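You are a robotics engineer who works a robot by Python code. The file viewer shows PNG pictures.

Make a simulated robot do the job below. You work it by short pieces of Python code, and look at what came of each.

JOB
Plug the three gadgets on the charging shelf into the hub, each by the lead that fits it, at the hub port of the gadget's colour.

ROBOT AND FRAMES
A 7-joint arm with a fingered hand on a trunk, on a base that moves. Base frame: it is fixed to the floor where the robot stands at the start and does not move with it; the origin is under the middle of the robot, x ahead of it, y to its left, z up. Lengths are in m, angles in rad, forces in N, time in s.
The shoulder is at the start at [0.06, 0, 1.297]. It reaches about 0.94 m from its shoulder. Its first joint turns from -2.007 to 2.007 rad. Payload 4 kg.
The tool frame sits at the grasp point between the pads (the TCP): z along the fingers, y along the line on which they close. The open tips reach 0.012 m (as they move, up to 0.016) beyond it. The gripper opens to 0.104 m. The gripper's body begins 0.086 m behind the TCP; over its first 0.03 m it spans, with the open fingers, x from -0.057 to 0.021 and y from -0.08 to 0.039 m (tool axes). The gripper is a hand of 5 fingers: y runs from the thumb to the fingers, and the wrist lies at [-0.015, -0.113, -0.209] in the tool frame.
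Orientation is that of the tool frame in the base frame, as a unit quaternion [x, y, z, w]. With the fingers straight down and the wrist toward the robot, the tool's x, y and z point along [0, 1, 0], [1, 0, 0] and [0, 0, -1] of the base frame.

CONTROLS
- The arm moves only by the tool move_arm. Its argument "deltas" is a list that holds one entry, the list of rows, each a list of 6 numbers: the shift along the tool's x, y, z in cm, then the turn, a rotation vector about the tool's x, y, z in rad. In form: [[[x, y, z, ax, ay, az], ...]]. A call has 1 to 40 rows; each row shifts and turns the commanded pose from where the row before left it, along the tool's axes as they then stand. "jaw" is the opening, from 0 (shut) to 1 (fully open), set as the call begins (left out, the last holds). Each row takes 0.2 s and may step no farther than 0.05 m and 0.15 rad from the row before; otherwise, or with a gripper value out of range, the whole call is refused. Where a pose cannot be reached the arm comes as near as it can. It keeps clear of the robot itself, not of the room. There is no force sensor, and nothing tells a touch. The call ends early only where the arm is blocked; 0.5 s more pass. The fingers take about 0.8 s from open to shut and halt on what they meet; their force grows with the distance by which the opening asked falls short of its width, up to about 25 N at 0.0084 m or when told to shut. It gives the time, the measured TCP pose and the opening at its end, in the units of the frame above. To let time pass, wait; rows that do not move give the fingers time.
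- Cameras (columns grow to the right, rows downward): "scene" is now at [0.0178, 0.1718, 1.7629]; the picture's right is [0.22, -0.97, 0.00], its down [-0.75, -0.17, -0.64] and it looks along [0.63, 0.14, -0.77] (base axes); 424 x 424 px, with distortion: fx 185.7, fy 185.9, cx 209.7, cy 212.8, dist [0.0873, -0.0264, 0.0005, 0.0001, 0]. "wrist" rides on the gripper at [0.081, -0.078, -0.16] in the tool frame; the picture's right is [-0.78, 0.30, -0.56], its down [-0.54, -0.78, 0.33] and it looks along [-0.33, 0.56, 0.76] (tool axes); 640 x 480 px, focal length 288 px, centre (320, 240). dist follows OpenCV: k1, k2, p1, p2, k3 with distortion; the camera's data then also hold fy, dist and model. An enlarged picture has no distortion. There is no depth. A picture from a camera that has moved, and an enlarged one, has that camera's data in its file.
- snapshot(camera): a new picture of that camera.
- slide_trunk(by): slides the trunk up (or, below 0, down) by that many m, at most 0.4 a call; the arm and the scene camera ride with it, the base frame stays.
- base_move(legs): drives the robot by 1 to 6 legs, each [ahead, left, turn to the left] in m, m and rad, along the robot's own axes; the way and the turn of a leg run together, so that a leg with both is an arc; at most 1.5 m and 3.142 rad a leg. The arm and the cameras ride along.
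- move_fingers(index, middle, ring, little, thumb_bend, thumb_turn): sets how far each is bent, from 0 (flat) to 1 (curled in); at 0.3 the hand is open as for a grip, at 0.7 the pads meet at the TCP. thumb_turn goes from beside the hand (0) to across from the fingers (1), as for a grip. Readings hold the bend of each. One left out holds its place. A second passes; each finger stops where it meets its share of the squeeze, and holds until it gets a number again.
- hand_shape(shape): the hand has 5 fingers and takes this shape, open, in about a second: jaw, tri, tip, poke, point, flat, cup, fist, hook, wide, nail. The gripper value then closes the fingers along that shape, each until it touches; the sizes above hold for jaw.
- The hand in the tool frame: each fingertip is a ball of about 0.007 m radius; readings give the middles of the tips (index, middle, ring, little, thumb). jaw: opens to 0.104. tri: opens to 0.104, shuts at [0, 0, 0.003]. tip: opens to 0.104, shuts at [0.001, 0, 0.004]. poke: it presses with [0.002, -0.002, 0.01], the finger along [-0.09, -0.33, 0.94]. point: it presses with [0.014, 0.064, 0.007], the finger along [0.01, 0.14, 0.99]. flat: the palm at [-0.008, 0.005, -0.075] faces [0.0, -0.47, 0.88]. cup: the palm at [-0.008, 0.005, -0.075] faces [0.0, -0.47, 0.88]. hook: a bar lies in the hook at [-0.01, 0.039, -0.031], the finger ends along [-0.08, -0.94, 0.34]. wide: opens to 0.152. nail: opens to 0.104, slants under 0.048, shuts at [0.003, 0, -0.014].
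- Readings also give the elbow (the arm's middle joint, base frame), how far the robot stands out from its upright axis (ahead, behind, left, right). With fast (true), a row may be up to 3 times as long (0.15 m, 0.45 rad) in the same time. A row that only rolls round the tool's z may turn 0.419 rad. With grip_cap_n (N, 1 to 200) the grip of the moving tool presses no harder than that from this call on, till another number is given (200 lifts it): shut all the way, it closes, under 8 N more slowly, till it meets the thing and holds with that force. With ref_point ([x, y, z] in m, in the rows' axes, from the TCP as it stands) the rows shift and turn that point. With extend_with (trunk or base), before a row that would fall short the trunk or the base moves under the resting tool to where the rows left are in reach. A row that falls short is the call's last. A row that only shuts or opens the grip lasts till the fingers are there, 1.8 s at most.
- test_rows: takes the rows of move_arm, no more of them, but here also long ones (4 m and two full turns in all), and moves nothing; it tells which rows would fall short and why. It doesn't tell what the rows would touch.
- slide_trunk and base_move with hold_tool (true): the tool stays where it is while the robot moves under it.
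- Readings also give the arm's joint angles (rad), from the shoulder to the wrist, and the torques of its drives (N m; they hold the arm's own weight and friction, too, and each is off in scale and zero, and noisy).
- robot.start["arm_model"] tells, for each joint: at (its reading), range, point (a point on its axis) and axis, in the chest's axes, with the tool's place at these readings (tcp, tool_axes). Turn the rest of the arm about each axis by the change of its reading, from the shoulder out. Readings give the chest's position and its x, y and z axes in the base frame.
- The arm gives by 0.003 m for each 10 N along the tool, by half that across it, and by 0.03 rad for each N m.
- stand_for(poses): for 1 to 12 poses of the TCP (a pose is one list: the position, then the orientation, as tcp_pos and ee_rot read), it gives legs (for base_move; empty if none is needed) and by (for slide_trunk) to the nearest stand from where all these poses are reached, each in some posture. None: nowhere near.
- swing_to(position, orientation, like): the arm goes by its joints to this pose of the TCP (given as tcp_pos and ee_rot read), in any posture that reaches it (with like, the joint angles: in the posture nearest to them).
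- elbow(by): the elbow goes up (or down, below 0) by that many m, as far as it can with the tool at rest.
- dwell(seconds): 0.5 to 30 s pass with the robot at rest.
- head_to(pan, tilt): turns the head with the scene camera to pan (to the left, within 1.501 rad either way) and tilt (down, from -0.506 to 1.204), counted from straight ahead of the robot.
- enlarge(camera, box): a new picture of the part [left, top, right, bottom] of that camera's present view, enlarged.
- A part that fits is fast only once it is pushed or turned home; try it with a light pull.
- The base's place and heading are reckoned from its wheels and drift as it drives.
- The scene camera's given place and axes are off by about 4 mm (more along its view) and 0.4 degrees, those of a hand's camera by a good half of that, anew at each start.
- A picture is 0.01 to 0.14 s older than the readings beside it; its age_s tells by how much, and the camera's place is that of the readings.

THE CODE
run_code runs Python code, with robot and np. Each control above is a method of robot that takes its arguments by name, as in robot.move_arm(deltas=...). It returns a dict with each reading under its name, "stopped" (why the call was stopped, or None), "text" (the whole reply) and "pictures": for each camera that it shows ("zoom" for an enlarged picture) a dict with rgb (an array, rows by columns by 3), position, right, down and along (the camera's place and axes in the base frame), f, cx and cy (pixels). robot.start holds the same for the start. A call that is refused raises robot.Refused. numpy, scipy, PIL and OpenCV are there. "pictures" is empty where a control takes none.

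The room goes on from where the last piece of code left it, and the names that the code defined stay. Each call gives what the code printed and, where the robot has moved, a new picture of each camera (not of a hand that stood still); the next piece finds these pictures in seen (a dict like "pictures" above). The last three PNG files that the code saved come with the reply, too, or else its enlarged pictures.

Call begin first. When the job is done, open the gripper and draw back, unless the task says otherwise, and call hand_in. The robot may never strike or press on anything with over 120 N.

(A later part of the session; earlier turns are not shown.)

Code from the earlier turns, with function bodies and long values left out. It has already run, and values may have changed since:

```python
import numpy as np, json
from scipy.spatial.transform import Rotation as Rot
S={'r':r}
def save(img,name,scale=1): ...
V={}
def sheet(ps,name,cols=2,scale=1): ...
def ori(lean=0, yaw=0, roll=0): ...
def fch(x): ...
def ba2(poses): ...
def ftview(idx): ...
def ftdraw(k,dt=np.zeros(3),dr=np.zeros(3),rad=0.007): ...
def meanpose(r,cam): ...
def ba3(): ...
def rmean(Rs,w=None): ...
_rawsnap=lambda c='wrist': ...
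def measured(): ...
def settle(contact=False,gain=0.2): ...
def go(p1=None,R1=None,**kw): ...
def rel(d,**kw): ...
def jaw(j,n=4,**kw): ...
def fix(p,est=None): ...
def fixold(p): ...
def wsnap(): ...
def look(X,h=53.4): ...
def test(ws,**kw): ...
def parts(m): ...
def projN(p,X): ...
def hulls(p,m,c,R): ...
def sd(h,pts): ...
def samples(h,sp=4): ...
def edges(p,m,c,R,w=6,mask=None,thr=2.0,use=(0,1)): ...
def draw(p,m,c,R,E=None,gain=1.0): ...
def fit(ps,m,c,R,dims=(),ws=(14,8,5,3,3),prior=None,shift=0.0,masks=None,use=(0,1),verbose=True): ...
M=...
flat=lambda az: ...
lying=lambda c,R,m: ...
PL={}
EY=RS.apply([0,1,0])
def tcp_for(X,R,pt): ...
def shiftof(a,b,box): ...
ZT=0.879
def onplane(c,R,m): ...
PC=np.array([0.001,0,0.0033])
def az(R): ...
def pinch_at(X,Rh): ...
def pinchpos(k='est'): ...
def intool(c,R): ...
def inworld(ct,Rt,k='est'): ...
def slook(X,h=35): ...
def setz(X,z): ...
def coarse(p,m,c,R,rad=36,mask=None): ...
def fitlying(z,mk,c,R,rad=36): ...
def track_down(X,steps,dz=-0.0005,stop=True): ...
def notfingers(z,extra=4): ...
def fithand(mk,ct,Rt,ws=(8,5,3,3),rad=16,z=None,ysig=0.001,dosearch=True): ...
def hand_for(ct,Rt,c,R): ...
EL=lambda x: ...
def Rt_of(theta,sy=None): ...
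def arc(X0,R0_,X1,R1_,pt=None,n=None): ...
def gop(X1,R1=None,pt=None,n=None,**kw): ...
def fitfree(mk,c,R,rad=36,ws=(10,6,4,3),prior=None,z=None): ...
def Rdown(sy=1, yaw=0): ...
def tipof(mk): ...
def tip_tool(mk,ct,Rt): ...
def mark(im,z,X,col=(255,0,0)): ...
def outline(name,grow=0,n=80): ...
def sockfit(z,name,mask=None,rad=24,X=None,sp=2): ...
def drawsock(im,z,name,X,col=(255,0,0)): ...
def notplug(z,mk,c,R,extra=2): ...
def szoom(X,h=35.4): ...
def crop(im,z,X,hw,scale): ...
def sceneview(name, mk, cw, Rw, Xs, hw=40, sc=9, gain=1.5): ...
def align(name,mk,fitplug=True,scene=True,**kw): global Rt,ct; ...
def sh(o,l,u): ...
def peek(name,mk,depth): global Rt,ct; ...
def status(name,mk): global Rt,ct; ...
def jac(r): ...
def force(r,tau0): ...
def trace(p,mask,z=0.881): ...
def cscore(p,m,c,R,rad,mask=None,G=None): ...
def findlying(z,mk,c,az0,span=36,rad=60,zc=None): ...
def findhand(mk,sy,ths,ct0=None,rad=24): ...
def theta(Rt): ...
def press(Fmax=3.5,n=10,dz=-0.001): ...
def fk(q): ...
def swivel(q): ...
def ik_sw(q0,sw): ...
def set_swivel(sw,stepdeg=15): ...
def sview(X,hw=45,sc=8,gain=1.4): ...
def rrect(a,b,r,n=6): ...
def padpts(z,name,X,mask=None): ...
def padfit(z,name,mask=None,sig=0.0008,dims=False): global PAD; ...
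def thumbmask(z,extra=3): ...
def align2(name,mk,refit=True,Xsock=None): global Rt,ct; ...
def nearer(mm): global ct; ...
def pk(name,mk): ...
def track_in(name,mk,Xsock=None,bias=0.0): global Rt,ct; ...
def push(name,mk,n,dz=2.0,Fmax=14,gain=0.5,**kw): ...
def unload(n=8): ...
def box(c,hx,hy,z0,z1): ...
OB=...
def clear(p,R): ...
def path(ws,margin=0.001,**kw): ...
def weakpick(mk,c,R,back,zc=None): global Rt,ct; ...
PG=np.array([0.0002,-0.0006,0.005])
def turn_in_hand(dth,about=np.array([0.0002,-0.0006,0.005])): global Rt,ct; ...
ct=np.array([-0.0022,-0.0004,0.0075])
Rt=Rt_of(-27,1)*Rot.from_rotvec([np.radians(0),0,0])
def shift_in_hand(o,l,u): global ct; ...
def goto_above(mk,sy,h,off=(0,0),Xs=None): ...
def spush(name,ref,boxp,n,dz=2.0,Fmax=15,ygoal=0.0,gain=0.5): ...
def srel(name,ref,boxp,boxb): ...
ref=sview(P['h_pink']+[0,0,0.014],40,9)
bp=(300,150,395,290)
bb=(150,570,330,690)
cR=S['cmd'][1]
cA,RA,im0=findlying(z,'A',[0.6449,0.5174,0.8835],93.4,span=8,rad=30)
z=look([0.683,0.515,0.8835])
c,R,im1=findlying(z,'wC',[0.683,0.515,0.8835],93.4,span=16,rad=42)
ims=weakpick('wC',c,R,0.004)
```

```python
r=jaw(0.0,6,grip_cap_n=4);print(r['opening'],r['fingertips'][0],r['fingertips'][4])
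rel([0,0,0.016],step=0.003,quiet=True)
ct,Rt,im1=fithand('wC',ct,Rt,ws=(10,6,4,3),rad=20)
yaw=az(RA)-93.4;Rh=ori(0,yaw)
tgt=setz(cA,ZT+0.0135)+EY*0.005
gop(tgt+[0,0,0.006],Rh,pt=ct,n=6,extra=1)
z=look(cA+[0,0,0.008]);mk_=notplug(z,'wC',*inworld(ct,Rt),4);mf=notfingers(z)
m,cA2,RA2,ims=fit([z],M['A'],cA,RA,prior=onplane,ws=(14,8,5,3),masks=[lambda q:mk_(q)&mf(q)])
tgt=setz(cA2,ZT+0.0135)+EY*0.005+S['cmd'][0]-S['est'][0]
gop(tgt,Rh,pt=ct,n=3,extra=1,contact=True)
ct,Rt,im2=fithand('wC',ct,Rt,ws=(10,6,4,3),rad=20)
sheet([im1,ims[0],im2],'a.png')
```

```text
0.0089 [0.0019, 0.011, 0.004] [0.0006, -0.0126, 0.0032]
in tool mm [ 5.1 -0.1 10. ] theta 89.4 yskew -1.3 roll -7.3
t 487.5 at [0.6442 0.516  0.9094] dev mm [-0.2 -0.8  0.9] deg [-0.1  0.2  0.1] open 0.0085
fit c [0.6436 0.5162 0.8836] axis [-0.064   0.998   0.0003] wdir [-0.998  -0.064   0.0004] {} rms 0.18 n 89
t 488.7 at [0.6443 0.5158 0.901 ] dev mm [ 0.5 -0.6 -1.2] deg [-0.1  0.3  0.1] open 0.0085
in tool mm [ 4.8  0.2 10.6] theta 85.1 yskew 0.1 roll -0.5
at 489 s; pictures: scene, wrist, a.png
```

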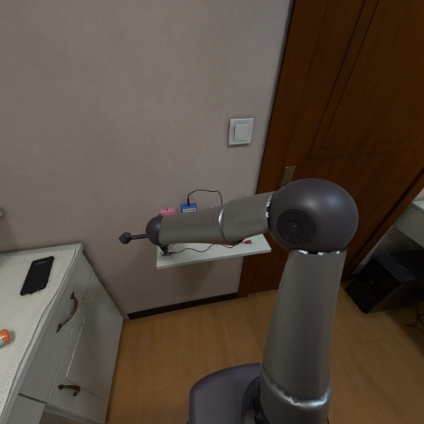

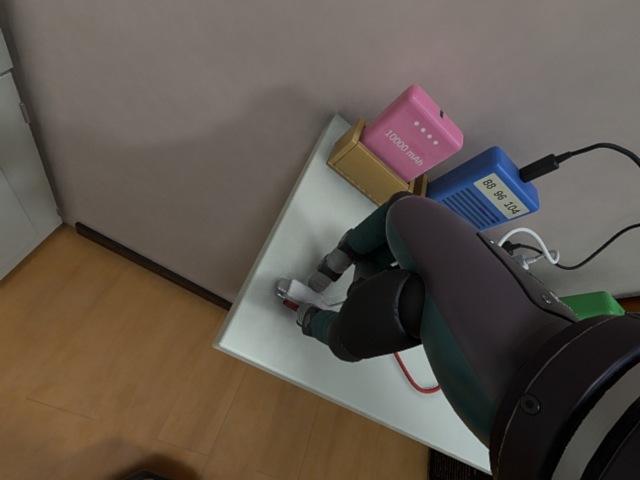

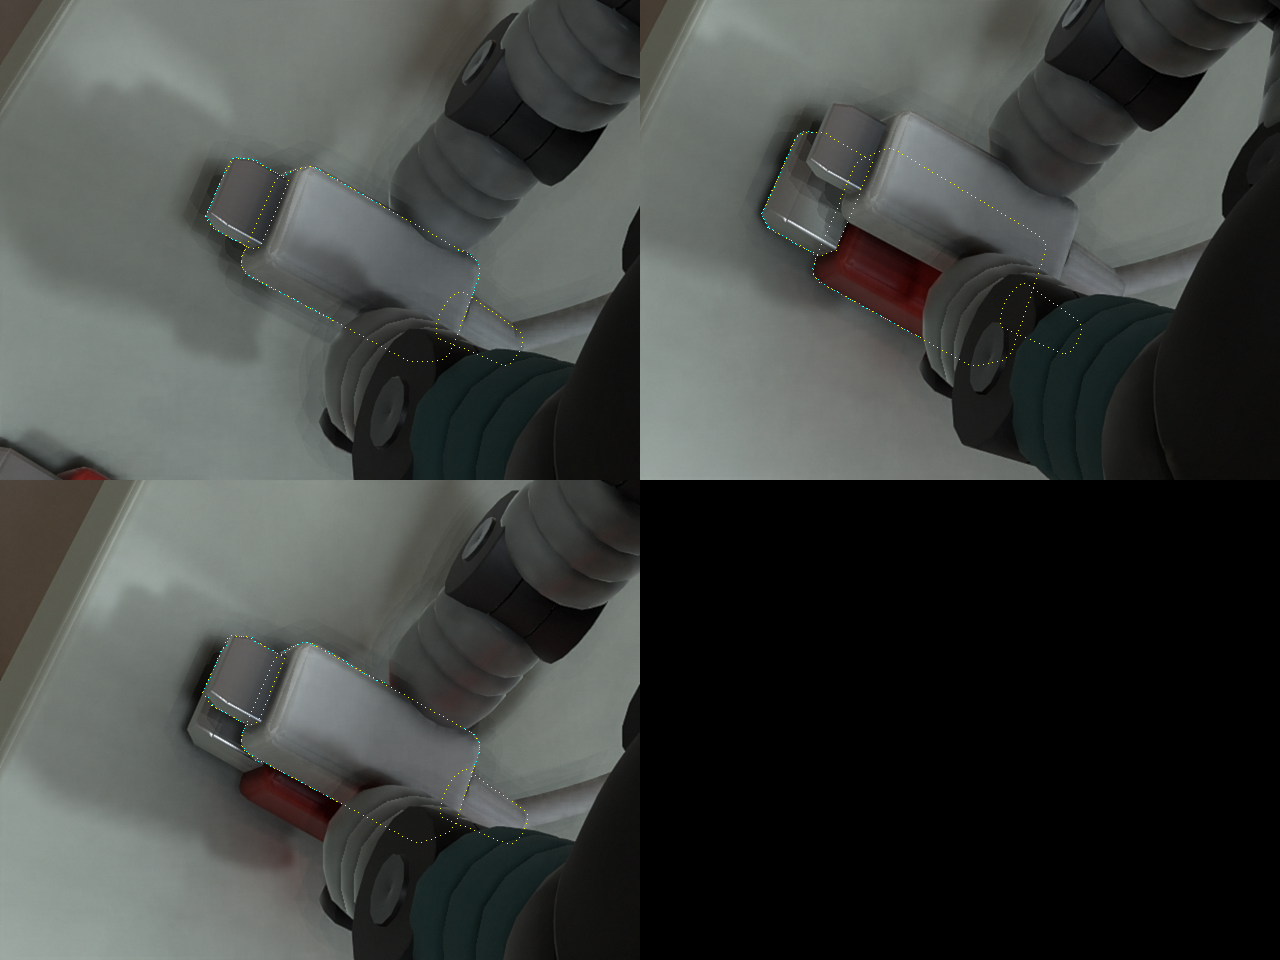

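```python
def slidein(mk,zgoal):
    global ct,Rt
    r=jaw(0.0,4,grip_cap_n=1);im=None
    for k in range(5):
        zb=S['meas'][0][2]-0.0048
        if zb<zgoal+0.0005: break
        r=rel([0,0,-min(0.002,zb-zgoal)],step=0.001,extra=1,contact=True)
        ct,Rt,im=fithand(mk,ct,Rt,ws=(10,6,4,3),rad=20)
        if S['dev'][2]>0.002: break
    print(r['fingertips'][0],r['fingertips'][4]);return im
im1=slidein('wC',ZT+0.0138)
Xp=S['cmd'][0]+S['cmd'][1].apply(PG);print(Xp,S['meas'][0]+S['meas'][1].apply(PG))
for L in(40,45,48): print(L,clear(Xp-ori(L,yaw).apply(PG),ori(L,yaw)))
save(im1,'a.png')
```

```text
t 490.7 at [0.6437 0.5164 0.9011] dev mm [-0.1  0.1  0.9] deg [-0.1  0.2  0.1] open 0.0084
in tool mm [ 5.6 -0.7  8.7] theta 90.4 yskew -3.6 roll -1.9
t 491.7 at [0.6447 0.5164 0.8994] dev mm [0.9 0.1 1.1] deg [-0.1  0.2  0.1] open 0.0089
in tool mm [ 5.6 -0.8  6.7] theta 90.4 yskew -3.7 roll -1.4
t 492.4 at [0.6446 0.5168 0.8983] dev mm [0.8 0.4 1.9] deg [-0.1  0.1  0.1] open 0.009
in tool mm [ 5.4 -0.9  4.8] theta 90.5 yskew -3.7 roll -1.3
t 492.8 at [0.6447 0.5167 0.8981] dev mm [0.8 0.4 2.4] deg [-0.1  0.1  0.1] open 0.009
in tool mm [ 5.5 -0.9  4.4] theta 90.7 yskew -3.8 roll -1.6
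[0.0011, 0.0112, 0.0046] [0.0006, -0.0126, 0.0032]
[0.6432 0.5165 0.8907] [0.644  0.5169 0.8932]
40 (np.float64(0.012840846420583038), 'shelf', np.int64(13))
45 (np.float64(0.006804542276796286), 'shelf', np.int64(13))
48 (np.float64(0.00316482353951931), 'shelf', np.int64(13))
at 493 s; pictures: scene, wrist, a.png
```

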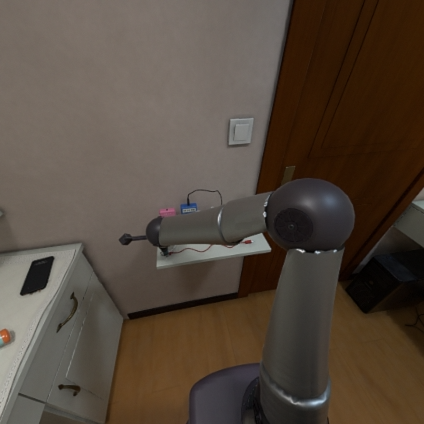

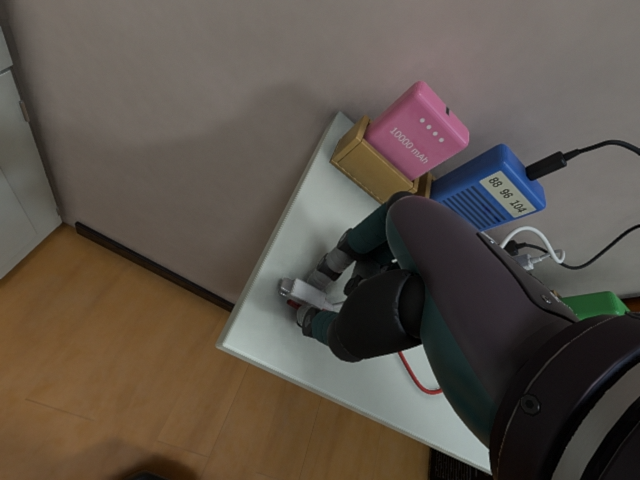

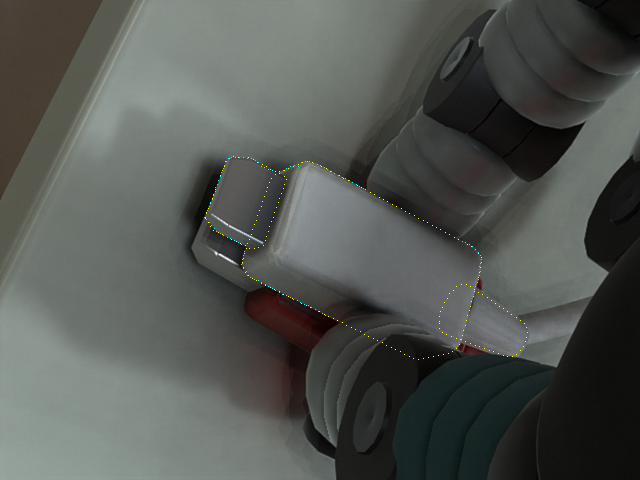

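```python
Xp=Xp+[0.0005,0.0003,0.0022];cw,Rw=inworld(ct,Rt);out=[]
for L in(24,46):
    gop(Xp,ori(L,yaw),pt=PG,n=8,extra=1,contact=True)
    ct,Rt=intool(cw,Rw);ct,Rt,im=fithand('wC',ct,Rt,ws=(10,6,4,3),rad=20);out.append(im);cw,Rw=inworld(ct,Rt)
gop(Xp+[0,0,0.0015],pt=PG,quiet=True)
jaw(0.0,4,grip_cap_n=4)
gop(Xp+[0.004,-0.003,0.02],pt=PG,n=4,quiet=True)
r=jaw(0.0,4,grip_cap_n=25);print(r['opening'],r['fingertips'][0],r['fingertips'][4])
ct,Rt,im=fithand('wC',ct,Rt,ws=(10,6,4,3),rad=20);out.append(im)
sheet(out,'a.png')
```

```text
t 495.1 at [0.6451 0.5129 0.8979] dev mm [ 0.7 -1.7  0.5] deg [ 0.  -0.2 -0. ] open 0.009
in tool mm [ 5.  -0.7  6.7] theta 72.5 yskew -3.9 roll -4.9
t 497.2 at [0.6439 0.5125 0.8972] dev mm [-0.7 -0.6  0.9] deg [ 0.1 -0.2 -0.1] open 0.009
in tool mm [ 4.7 -0.7  7.5] theta 58.8 yskew -3.6 roll 1.8
0.0043 [0.0023, 0.0103, 0.0043] [-0.0011, -0.0111, 0.0034]
in tool mm [ 4.5 -1.   7.2] theta 63.1 yskew -6.3 roll 22.5
at 501 s; pictures: scene, wrist, a.png
```

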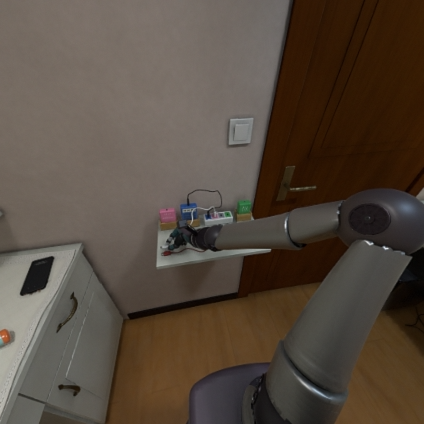

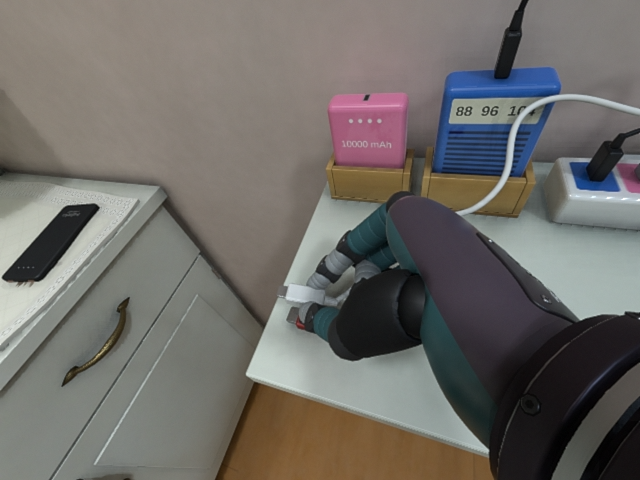

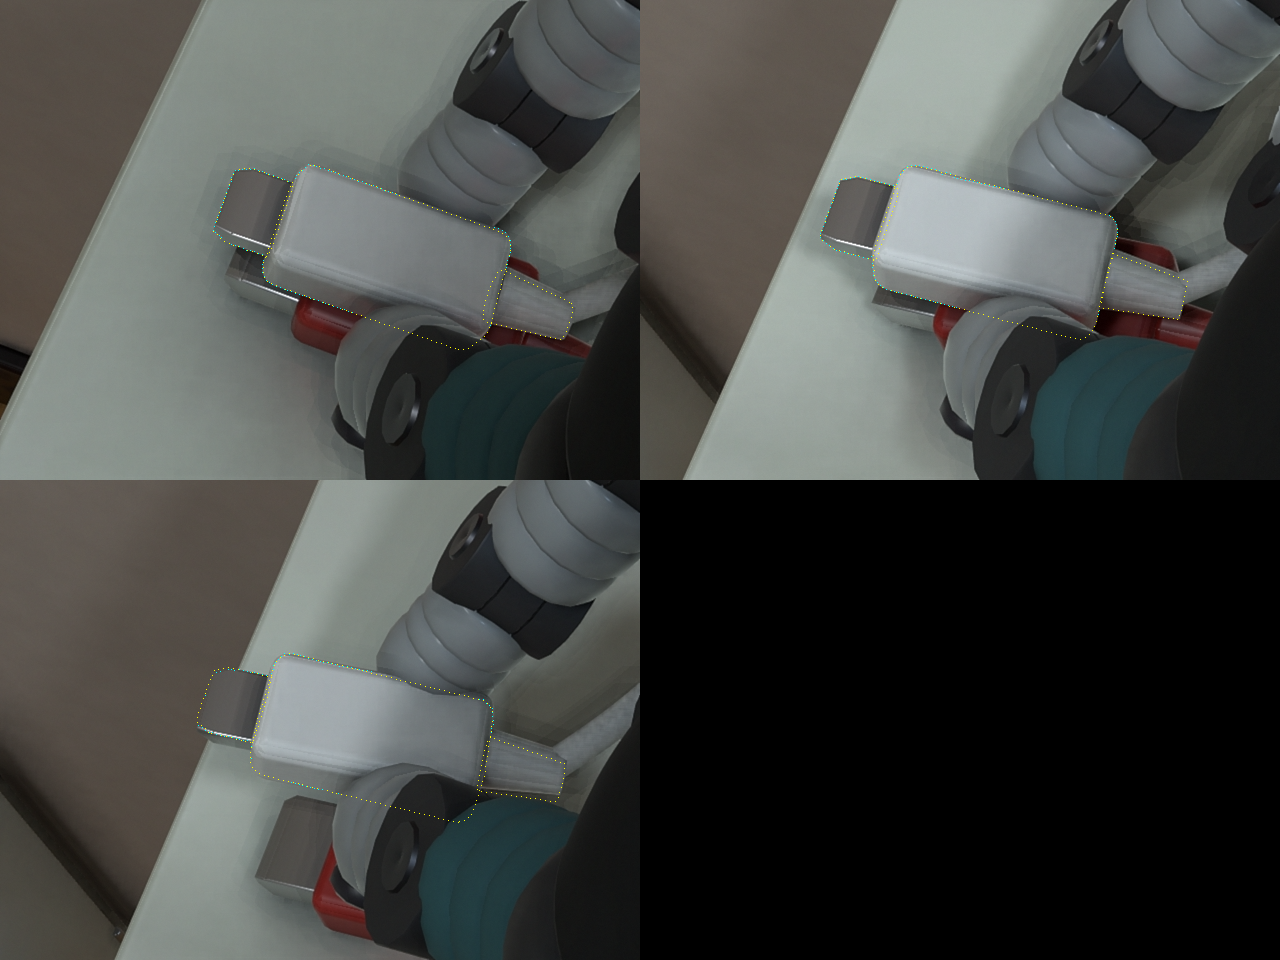

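```python
import inspect
print(ct,Rt.as_rotvec(),theta(Rt) if callable(theta) else theta)
print(M['wC'])
print(OB)
```

```text
[ 0.0045 -0.001   0.0072] [-2.6496  0.0195 -0.6647] 63.10420104728112
{'L': 0.026, 'W': 0.013, 'T': 0.009, 'bw': 0.0083, 'bt': 0.0025, 'bl': 0.0067, 'r': 0.0019, 'ch': 0.0006, 'cl': 0.0016}
{'shelf': (array([0.7564, 0.2957, 0.873 ]), array([0.13 , 0.22 , 0.006])), 'wall': (array([0.9863, 0.288 , 1.    ]), array([0.1, 2. , 1. ])), 'pink': (array([0.8254, 0.4654, 0.9282]), array([0.01  , 0.033 , 0.0491])), 'blue': (array([0.8259, 0.3759, 0.9338]), array([0.015 , 0.036 , 0.0548])), 'green': (array([0.8265, 0.1291, 0.9261]), array([0.014, 0.026, 0.047])), 'hub': (array([0.826 , 0.2474, 0.8952]), array([0.021 , 0.066 , 0.0162])), 'hpink': (array([0.8254, 0.4654, 0.897 ]), array([0.019, 0.041, 0.018])), 'hblue': (array([0.8259, 0.3759, 0.897 ]), array([0.023, 0.044, 0.018])), 'hgreen': (array([0.8265, 0.1291, 0.897 ]), array([0.022, 0.034, 0.018])), 'kB': (array([0.8259, 0.3759, 1.006 ]), array([0.0065, 0.0045, 0.0175])), 'kA': (array([0.8259, 0.2925, 0.929 ]), array([0.0085, 0.0045, 0.0175])), 'switch': (array([0.8742, 0.1284, 1.24  ]), array([0.015, 0.045, 0.05 ])), 'handle': (array([ 0.8537, -0.1309,  1.    ]), array([0.04, 0.08, 0.1 ]))}
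at 501 s; pictures: none, as the robot has not moved
```

```python
from PIL import Image
w=robot.snapshot(camera='wrist')
Image.fromarray(w['pictures']['wrist']['rgb']).save('a.png')
s=robot.snapshot(camera='scene')
Image.fromarray(s['pictures']['scene']['rgb']).resize((848,848)).save('b.png')
z=robot.enlarge(camera='wrist',box=[270,190,390,280])
Image.fromarray(z['pictures']['zoom']['rgb']).save('c.png')
print(S['r']['text'])
```

```text
clock: 501.3
tcp_pos: [0.6492, 0.5104, 0.9169]
ee_rot: [0.631, 0.67, 0.27, -0.283]
opening: 0.0043
shape: tip
bend: [0.67, 1.0, 1.0, 1.0, 0.67, 1.0]
fingertips: [[0.0023, 0.0103, 0.0043], [-0.008, -0.0018, -0.0579], [-0.0247, -0.0035, -0.0651], [-0.0373, -0.005, -0.0695], [-0.0011, -0.0111, 0.0034]]
joint angles: [0.702, 0.585, 1.119, 2.066, -0.967, -0.075, 1.318]
joint torques: [-0.78, -11.64, 3.65, -5.2, 0.06, -1.24, -0.08]
elbow: [0.3497, 0.1437, 1.2663]
joints allow a turn about the tool's z of: [3.142, -5.76]
trunk travel left (down, up): [-0.552, 0.438]
robot x, y, heading: [0.1436, 0.2715, 0.001]
stands out: [0.554, 0.276, 0.276, 0.276]
chest position: [0.1429, 0.2696, 0.9725]
chest axes: [[1.0, -0.0018, -0.0013], [0.0018, 1.0, -0.0005], [0.0013, 0.0005, 1.0]]
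head pan, tilt: [-0.122, 0.681]
at 501 s; pictures: a.png, b.png, c.png
```

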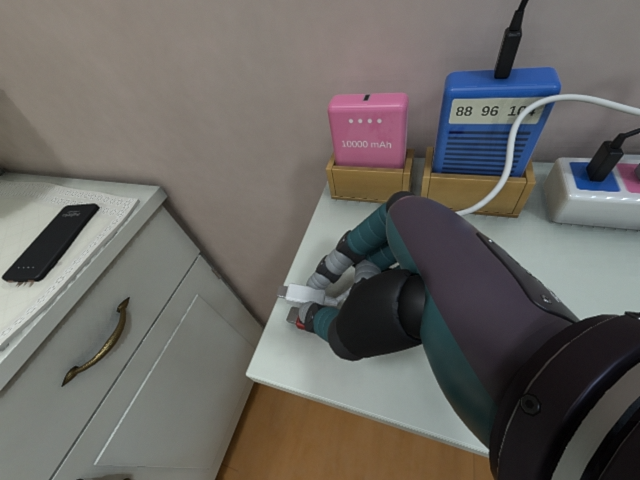

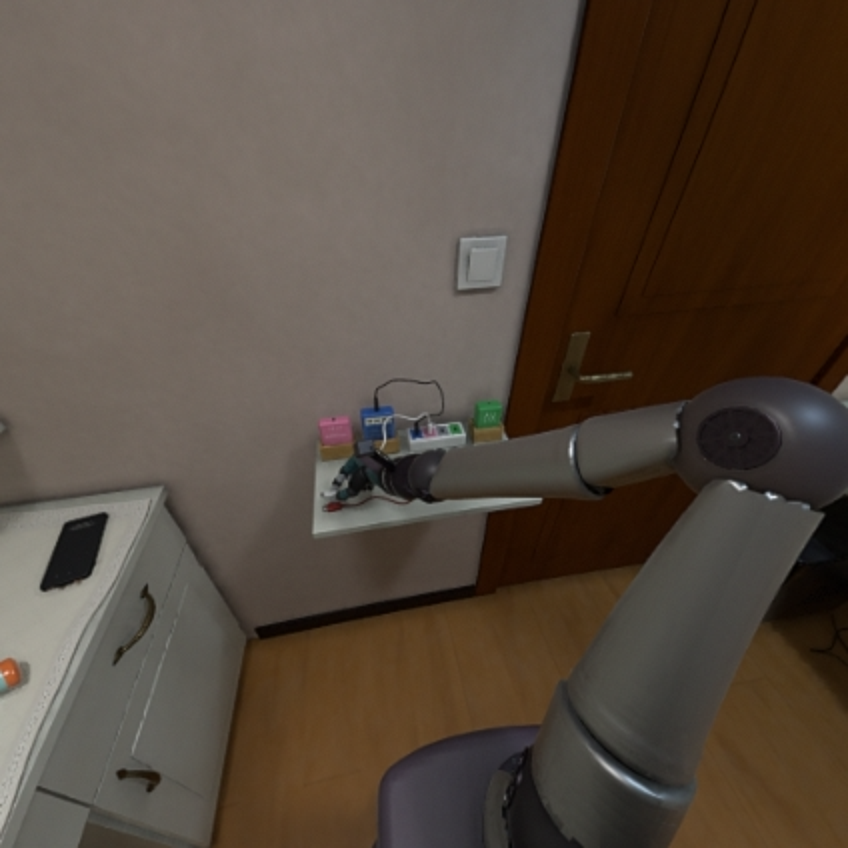

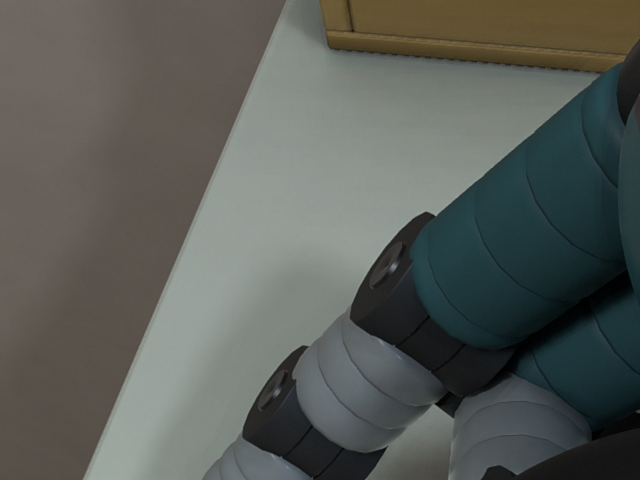

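```python
z=robot.enlarge(camera='wrist',box=[260,262,350,330])
Image.fromarray(z['pictures']['zoom']['rgb']).save('a.png')
z=robot.enlarge(camera='scene',box=[150,225,190,265])
Image.fromarray(z['pictures']['zoom']['rgb']).save('b.png')
```

```text
at 501 s; pictures: a.png, b.png
```

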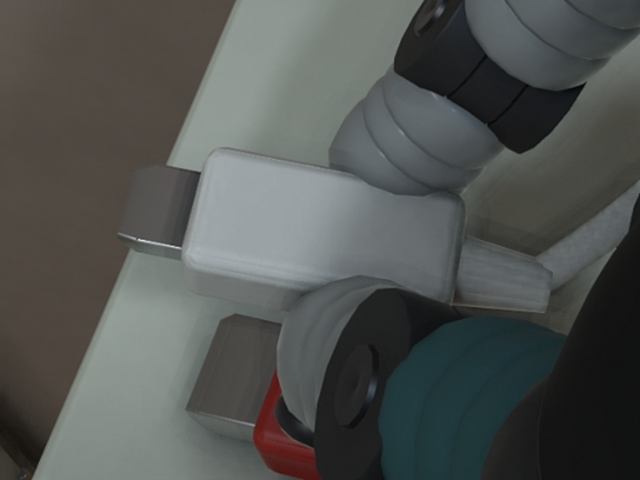

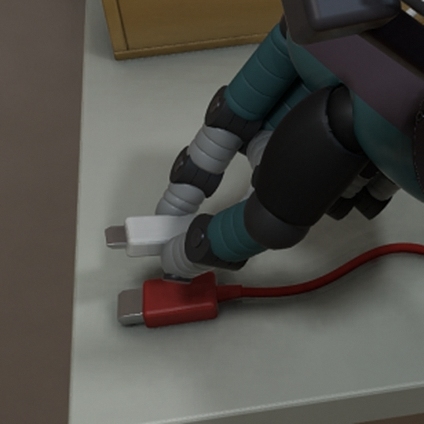

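```python
ct,Rt,im=fithand('wC',ct,Rt,ws=(10,6,4,3),rad=16)
save(im,'a.png',1.5)
c,R=inworld(ct,Rt)
zz=slook(c,15)
save(draw(zz,M['wC'],c,R,gain=1.4),'b.png',2)
print(c,R.as_matrix().round(2))
```

```text
in tool mm [ 4.1 -0.6  8.2] theta 62.4 yskew -6.1 roll 21.0
[0.6471 0.5186 0.9139] [[-0.17 -0.91  0.37]
 [ 0.93 -0.27 -0.24]
 [ 0.32  0.31  0.9 ]]
at 501 s; pictures: a.png, b.png
```

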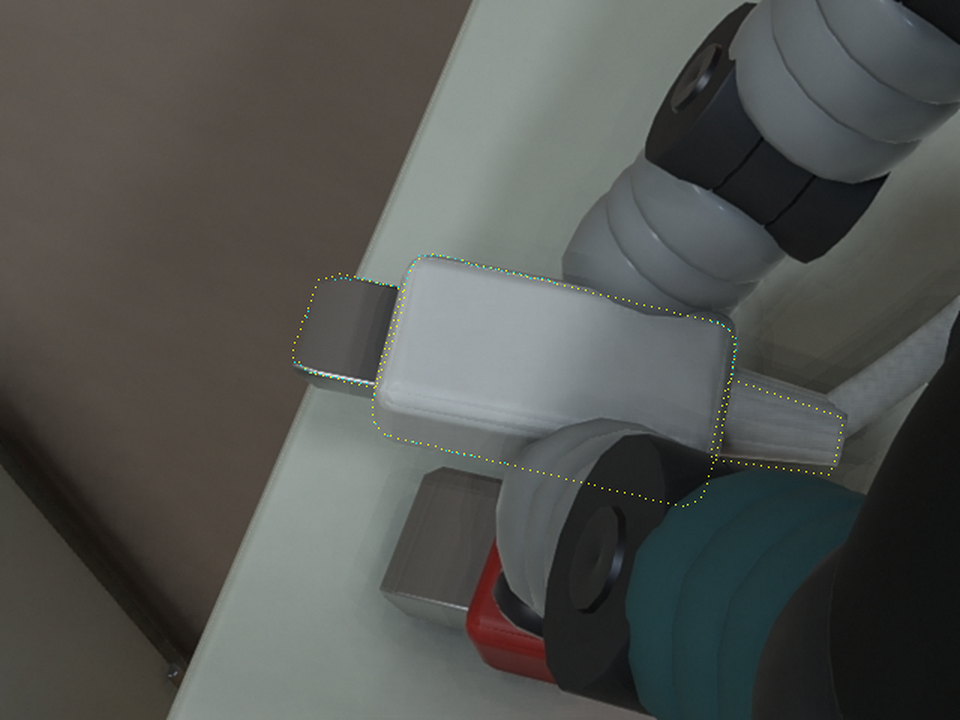

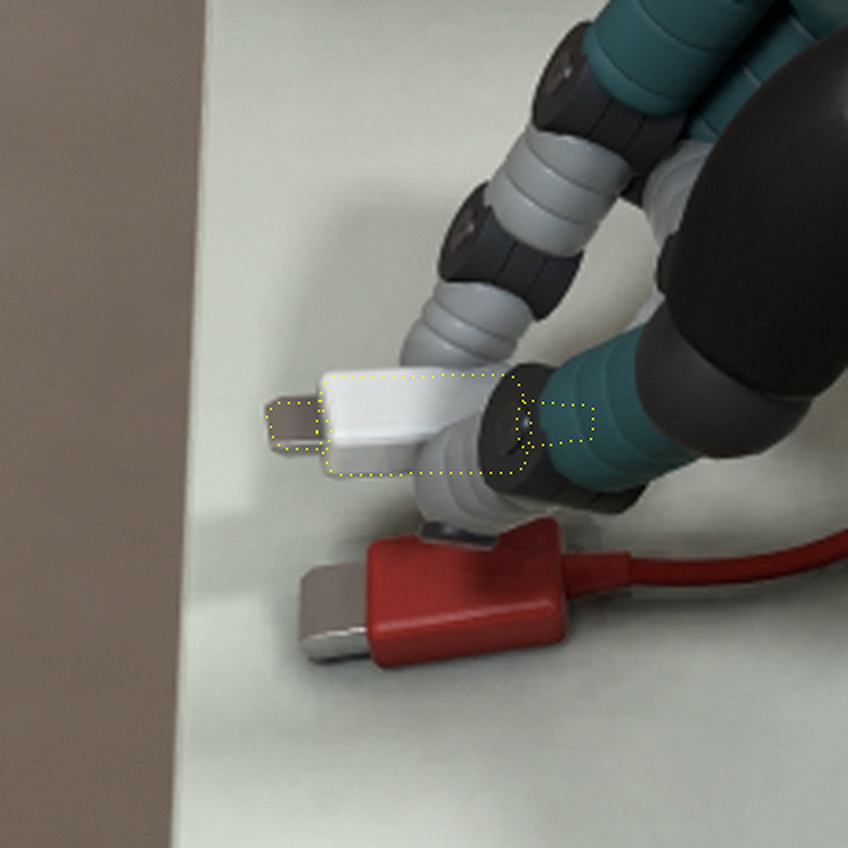

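```python
print(PG,PC,pinchpos(),pinchpos('cmd'),S['cmd'][0]-S['est'][0])
Xp=np.array([0.644,0.5135,ZT+0.024])
r=gop(Xp,ori(29,0),pt=PG,n=8,extra=1)
r=gop(setz(Xp,ZT+0.0195),ori(29,0),pt=PG,n=4,extra=1,contact=True)
ct,Rt,im=fithand('wC',ct,Rt,ws=(10,6,4,3),rad=16)
c,R=inworld(ct,Rt);print(c,R.as_matrix().round(2),r['fingertips'][0],r['fingertips'][4])
save(im,'a.png',1.5)
zz=slook(c,15);save(draw(zz,M['wC'],c,R,gain=1.4),'b.png',2)
```

```text
[ 0.0002 -0.0006  0.005 ] [0.001  0.     0.0033] [0.648  0.5129 0.915 ] [0.6482 0.5131 0.9148] [ 0.0002  0.0001 -0.0002]
t 503.3 at [0.6449 0.5112 0.9075] dev mm [0.1 0.2 0.2] deg [-0.  -0.1  0. ] open 0.0041
t 504.5 at [0.6446 0.511  0.9029] dev mm [-0.1  0.   0.2] deg [-0.1 -0.1  0.1] open 0.0041
in tool mm [ 4.5 -0.8  7.7] theta 60.8 yskew -5.9 roll -2.1
[0.6434 0.5186 0.8984] [[-0.16 -0.99 -0.04]
 [ 0.99 -0.16 -0.  ]
 [-0.01 -0.04  1.  ]] [0.0023, 0.0103, 0.0043] [0.0005, -0.0111, 0.003]
at 505 s; pictures: scene, wrist, a.png, b.png
```

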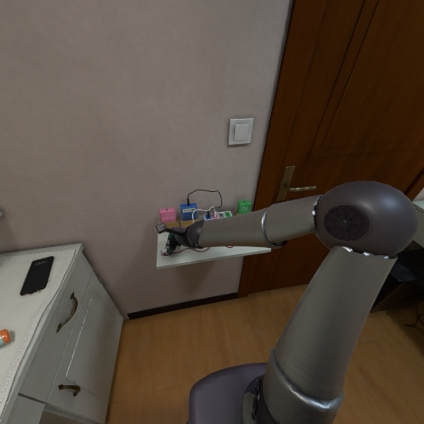

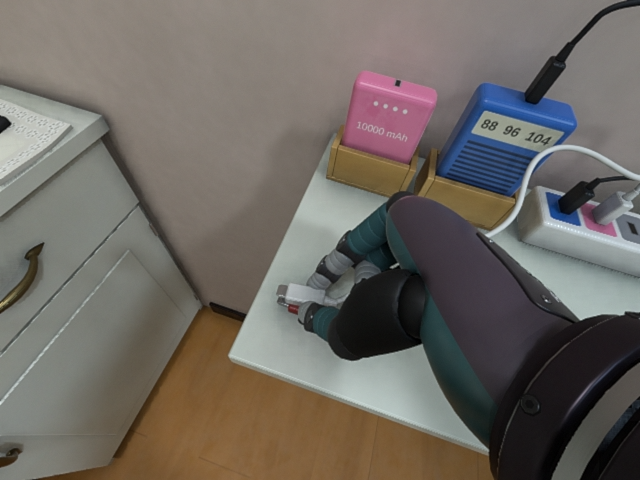

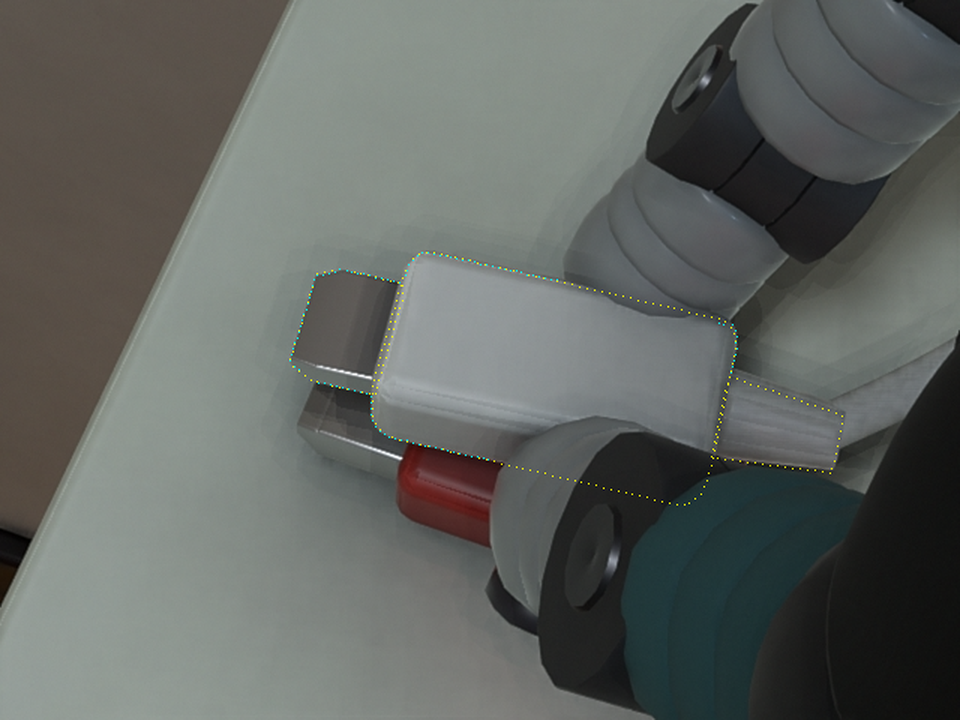

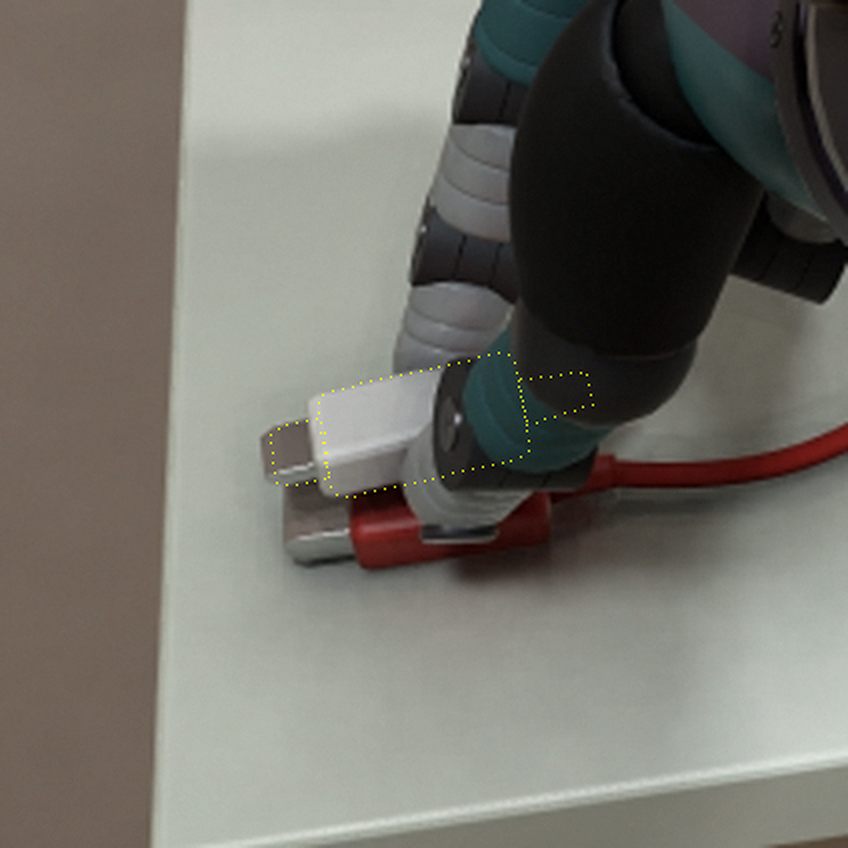

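```python
r=gop(setz(Xp,ZT+0.0162),ori(29,0),pt=PG,n=3,extra=1,contact=True)
ct,Rt,im0=fithand('wC',ct,Rt,ws=(6,4,3),rad=10,dosearch=False)
r=jaw(0.0,4,grip_cap_n=1);print(r['fingertips'][0],r['fingertips'][4])
ct,Rt,im1=fithand('wC',ct,Rt,ws=(10,6,4,3),rad=10,dosearch=False)
c,R=inworld(ct,Rt);print(c-[0,0,ZT],R.as_matrix().round(2))
save(np.hstack([im0,im1]),'a.png',1.2)
zz=slook(c,15);save(draw(zz,M['wC'],c,R,gain=1.4),'b.png',2)
```

```text
t 505.4 at [0.6463 0.5123 0.8996] dev mm [1.5 1.4 0.1] deg [-0.  -0.2  0. ] open 0.0041
in tool mm [ 4.6 -0.8  7.6] theta 60.8 yskew -6.2 roll -2.5
[0.0013, 0.0107, 0.0045] [0.0014, -0.0143, 0.0033]
in tool mm [ 5.  -1.1  8. ] theta 59.8 yskew 0.2 roll -1.2
[0.6446 0.5204 0.0161] [[-0.06 -1.   -0.03]
 [ 1.   -0.06  0.02]
 [-0.02 -0.02  1.  ]]
at 507 s; pictures: scene, wrist, a.png, b.png
```

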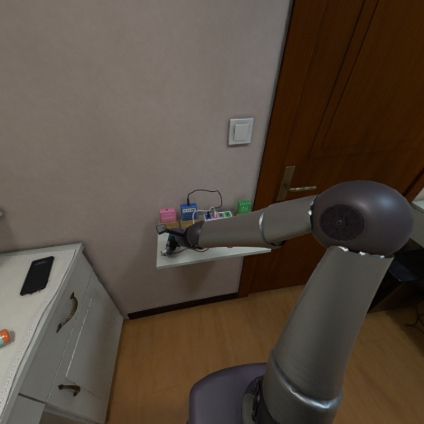

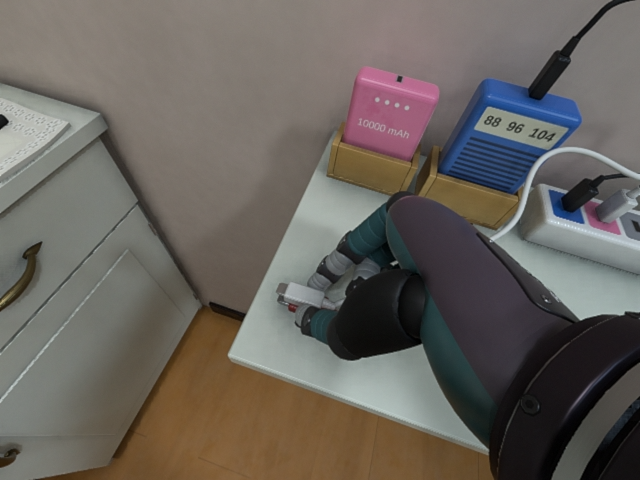

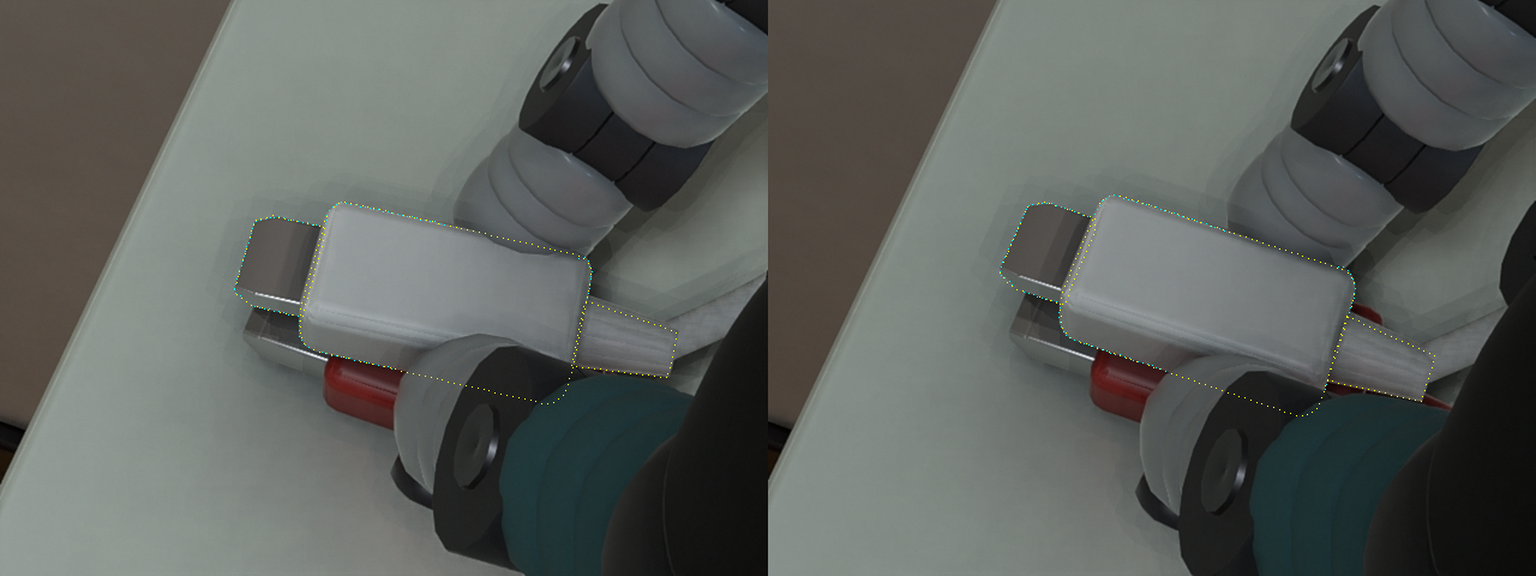

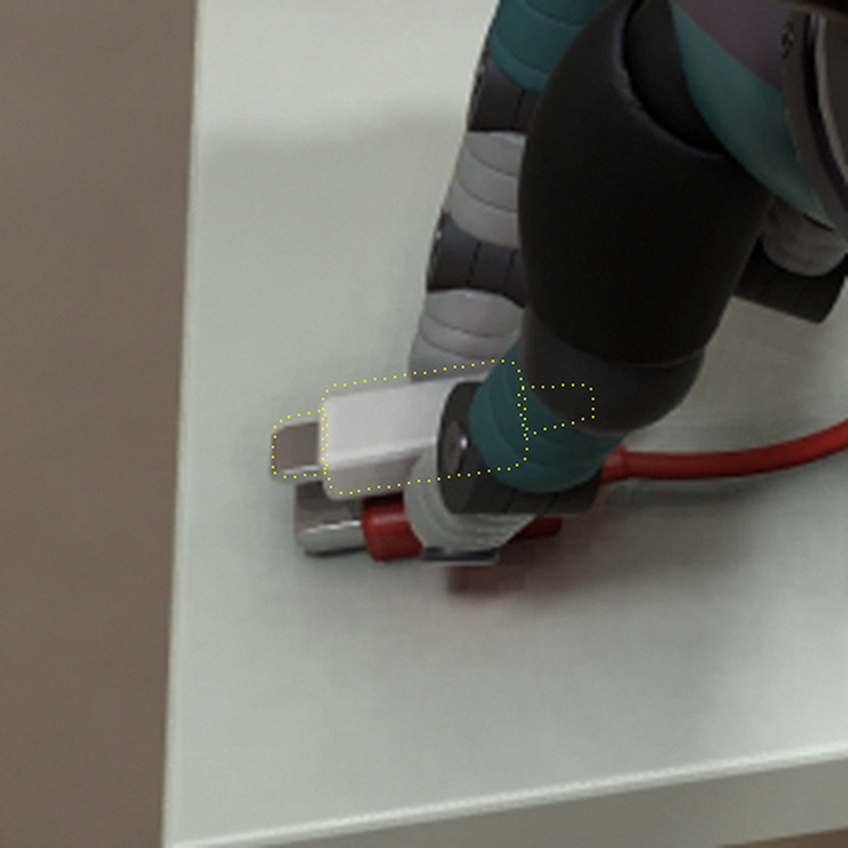

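```python
def tipmid():
    ft=np.array(S['r']['fingertips']);return (ft[0]+ft[4])/2
def depthinfo():
    q=Rt.inv().apply(tipmid()-ct)*1000
    zb=(S['meas'][0]+S['meas'][1].apply(tipmid()))[2]-ZT
    print('  pinch in plug (along, across, up) mm',q.round(1),'ball z %.1f'%(zb*1000),'plug z %.1f'%((inworld(ct,Rt)[0][2]-ZT)*1000))
depthinfo()
ims=[]
for k in range(3):
    r=rel([0,0,-0.0013],step=0.001,extra=1,contact=True)
    ct,Rt,im=fithand('wC',ct,Rt,ws=(10,6,4,3),rad=10,dosearch=False);depthinfo();ims.append(im)
c,R=inworld(ct,Rt)
save(np.hstack(ims[1:]),'a.png',1.2)
zz=slook(c,15);save(draw(zz,M['wC'],c,R,gain=1.4),'b.png',2)
```

```text
pinch in plug (along, across, up) mm [-5.2  0.6  1.7] ball z 17.9 plug z 16.1
t 507.7 at [0.6453 0.5108 0.8984] dev mm [ 0.5 -0.1  0.2] deg [-0.  -0.2  0.1] open 0.0061
in tool mm [ 4.9 -1.   7.6] theta 59.2 yskew 0.4 roll -4.4
  pinch in plug (along, across, up) mm [-5.8  1.2  0.9] ball z 16.1 plug z 15.2
t 508.4 at [0.6449 0.5113 0.8974] dev mm [0.1 0.3 0.6] deg [-0.  -0.1  0.1] open 0.0067
in tool mm [ 4.9 -1.1  7.5] theta 59.3 yskew -0.1 roll -4.6
  pinch in plug (along, across, up) mm [-5.7  1.2  0.8] ball z 15.2 plug z 14.3
t 509.3 at [0.6443 0.5109 0.8976] dev mm [-0.4  0.   2. ] deg [-0.  -0.2  0. ] open 0.0068
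in tool mm [ 5.  -0.7  7.3] theta 60.9 yskew -0.2 roll -5.2
  pinch in plug (along, across, up) mm [-5.6  1.2  0.6] ball z 15.2 plug z 14.7
at 509 s; pictures: scene, wrist, a.png, b.png
```

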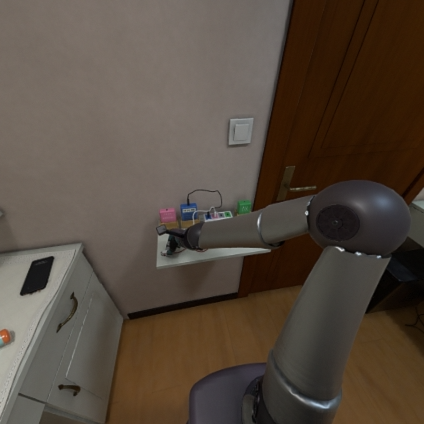

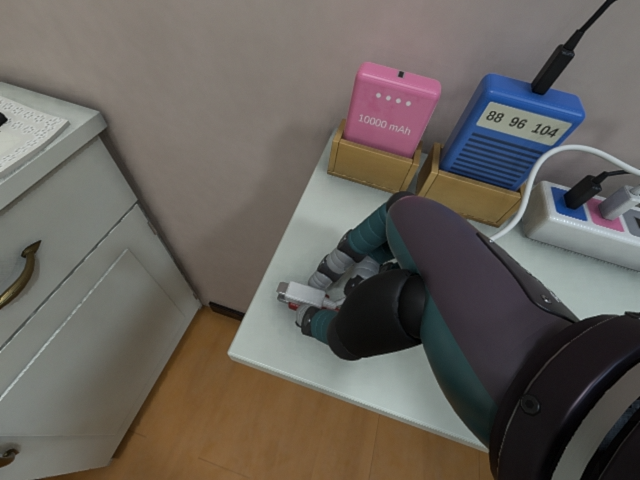

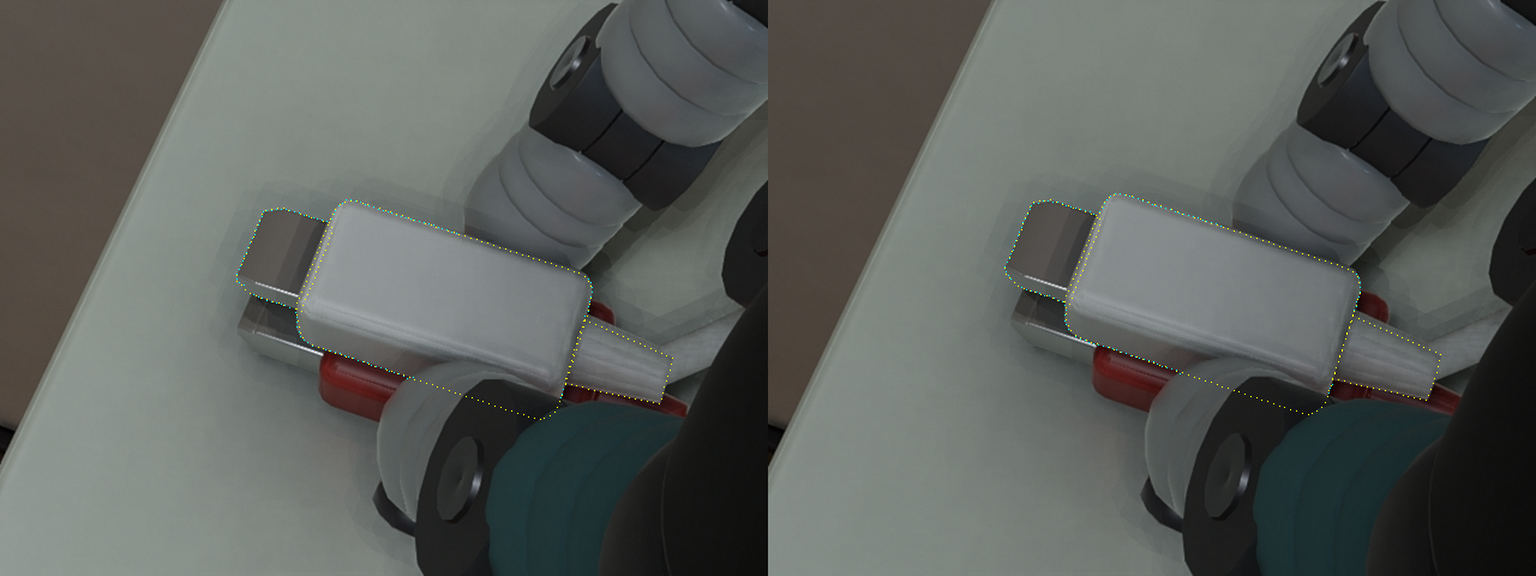

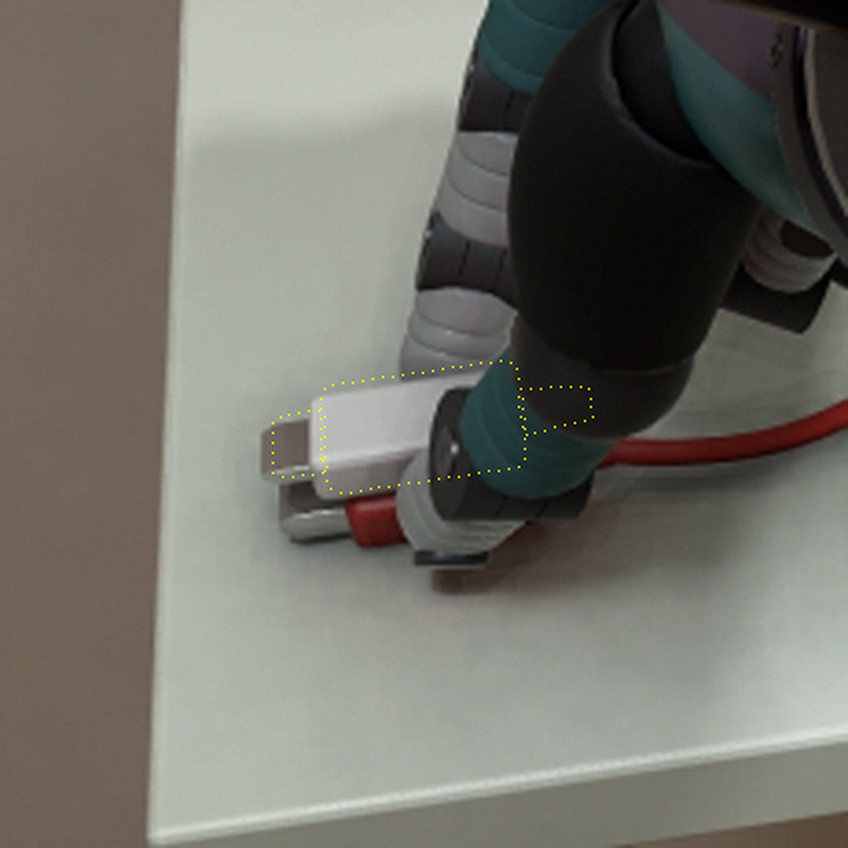

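```python
r=rel([0,0,0.0012],step=0.001,extra=1,contact=True)
pm=tipmid();Xb=S['cmd'][0]+S['cmd'][1].apply(pm)
r=gop(Xb,ori(43,0),pt=pm,n=8,extra=1,contact=True)
ct,Rt=ct,Rot.from_rotvec([0,np.radians(-7),0])*Rt
ct,Rt,im=fithand('wC',ct,Rt,ws=(14,10,6,4,3),rad=10);depthinfo()
c,R=inworld(ct,Rt)
save(im,'a.png',1.5)
zz=slook(c,15);save(draw(zz,M['wC'],c,R,gain=1.4),'b.png',2)
```

```text
t 510.0 at [0.6446 0.5112 0.8977] dev mm [-0.2  0.2  0.9] deg [-0.  -0.1  0. ] open 0.0065
t 512.4 at [0.6448 0.5106 0.8964] dev mm [0.  0.4 0.3] deg [-0.1  0.1  0.1] open 0.0065
in tool mm [ 4.2 -0.8  8.4] theta 50.3 yskew -0.6 roll -4.3
  pinch in plug (along, across, up) mm [-5.7  1.2  0.9] ball z 14.6 plug z 14.1
at 512 s; pictures: scene, wrist, a.png, b.png
```

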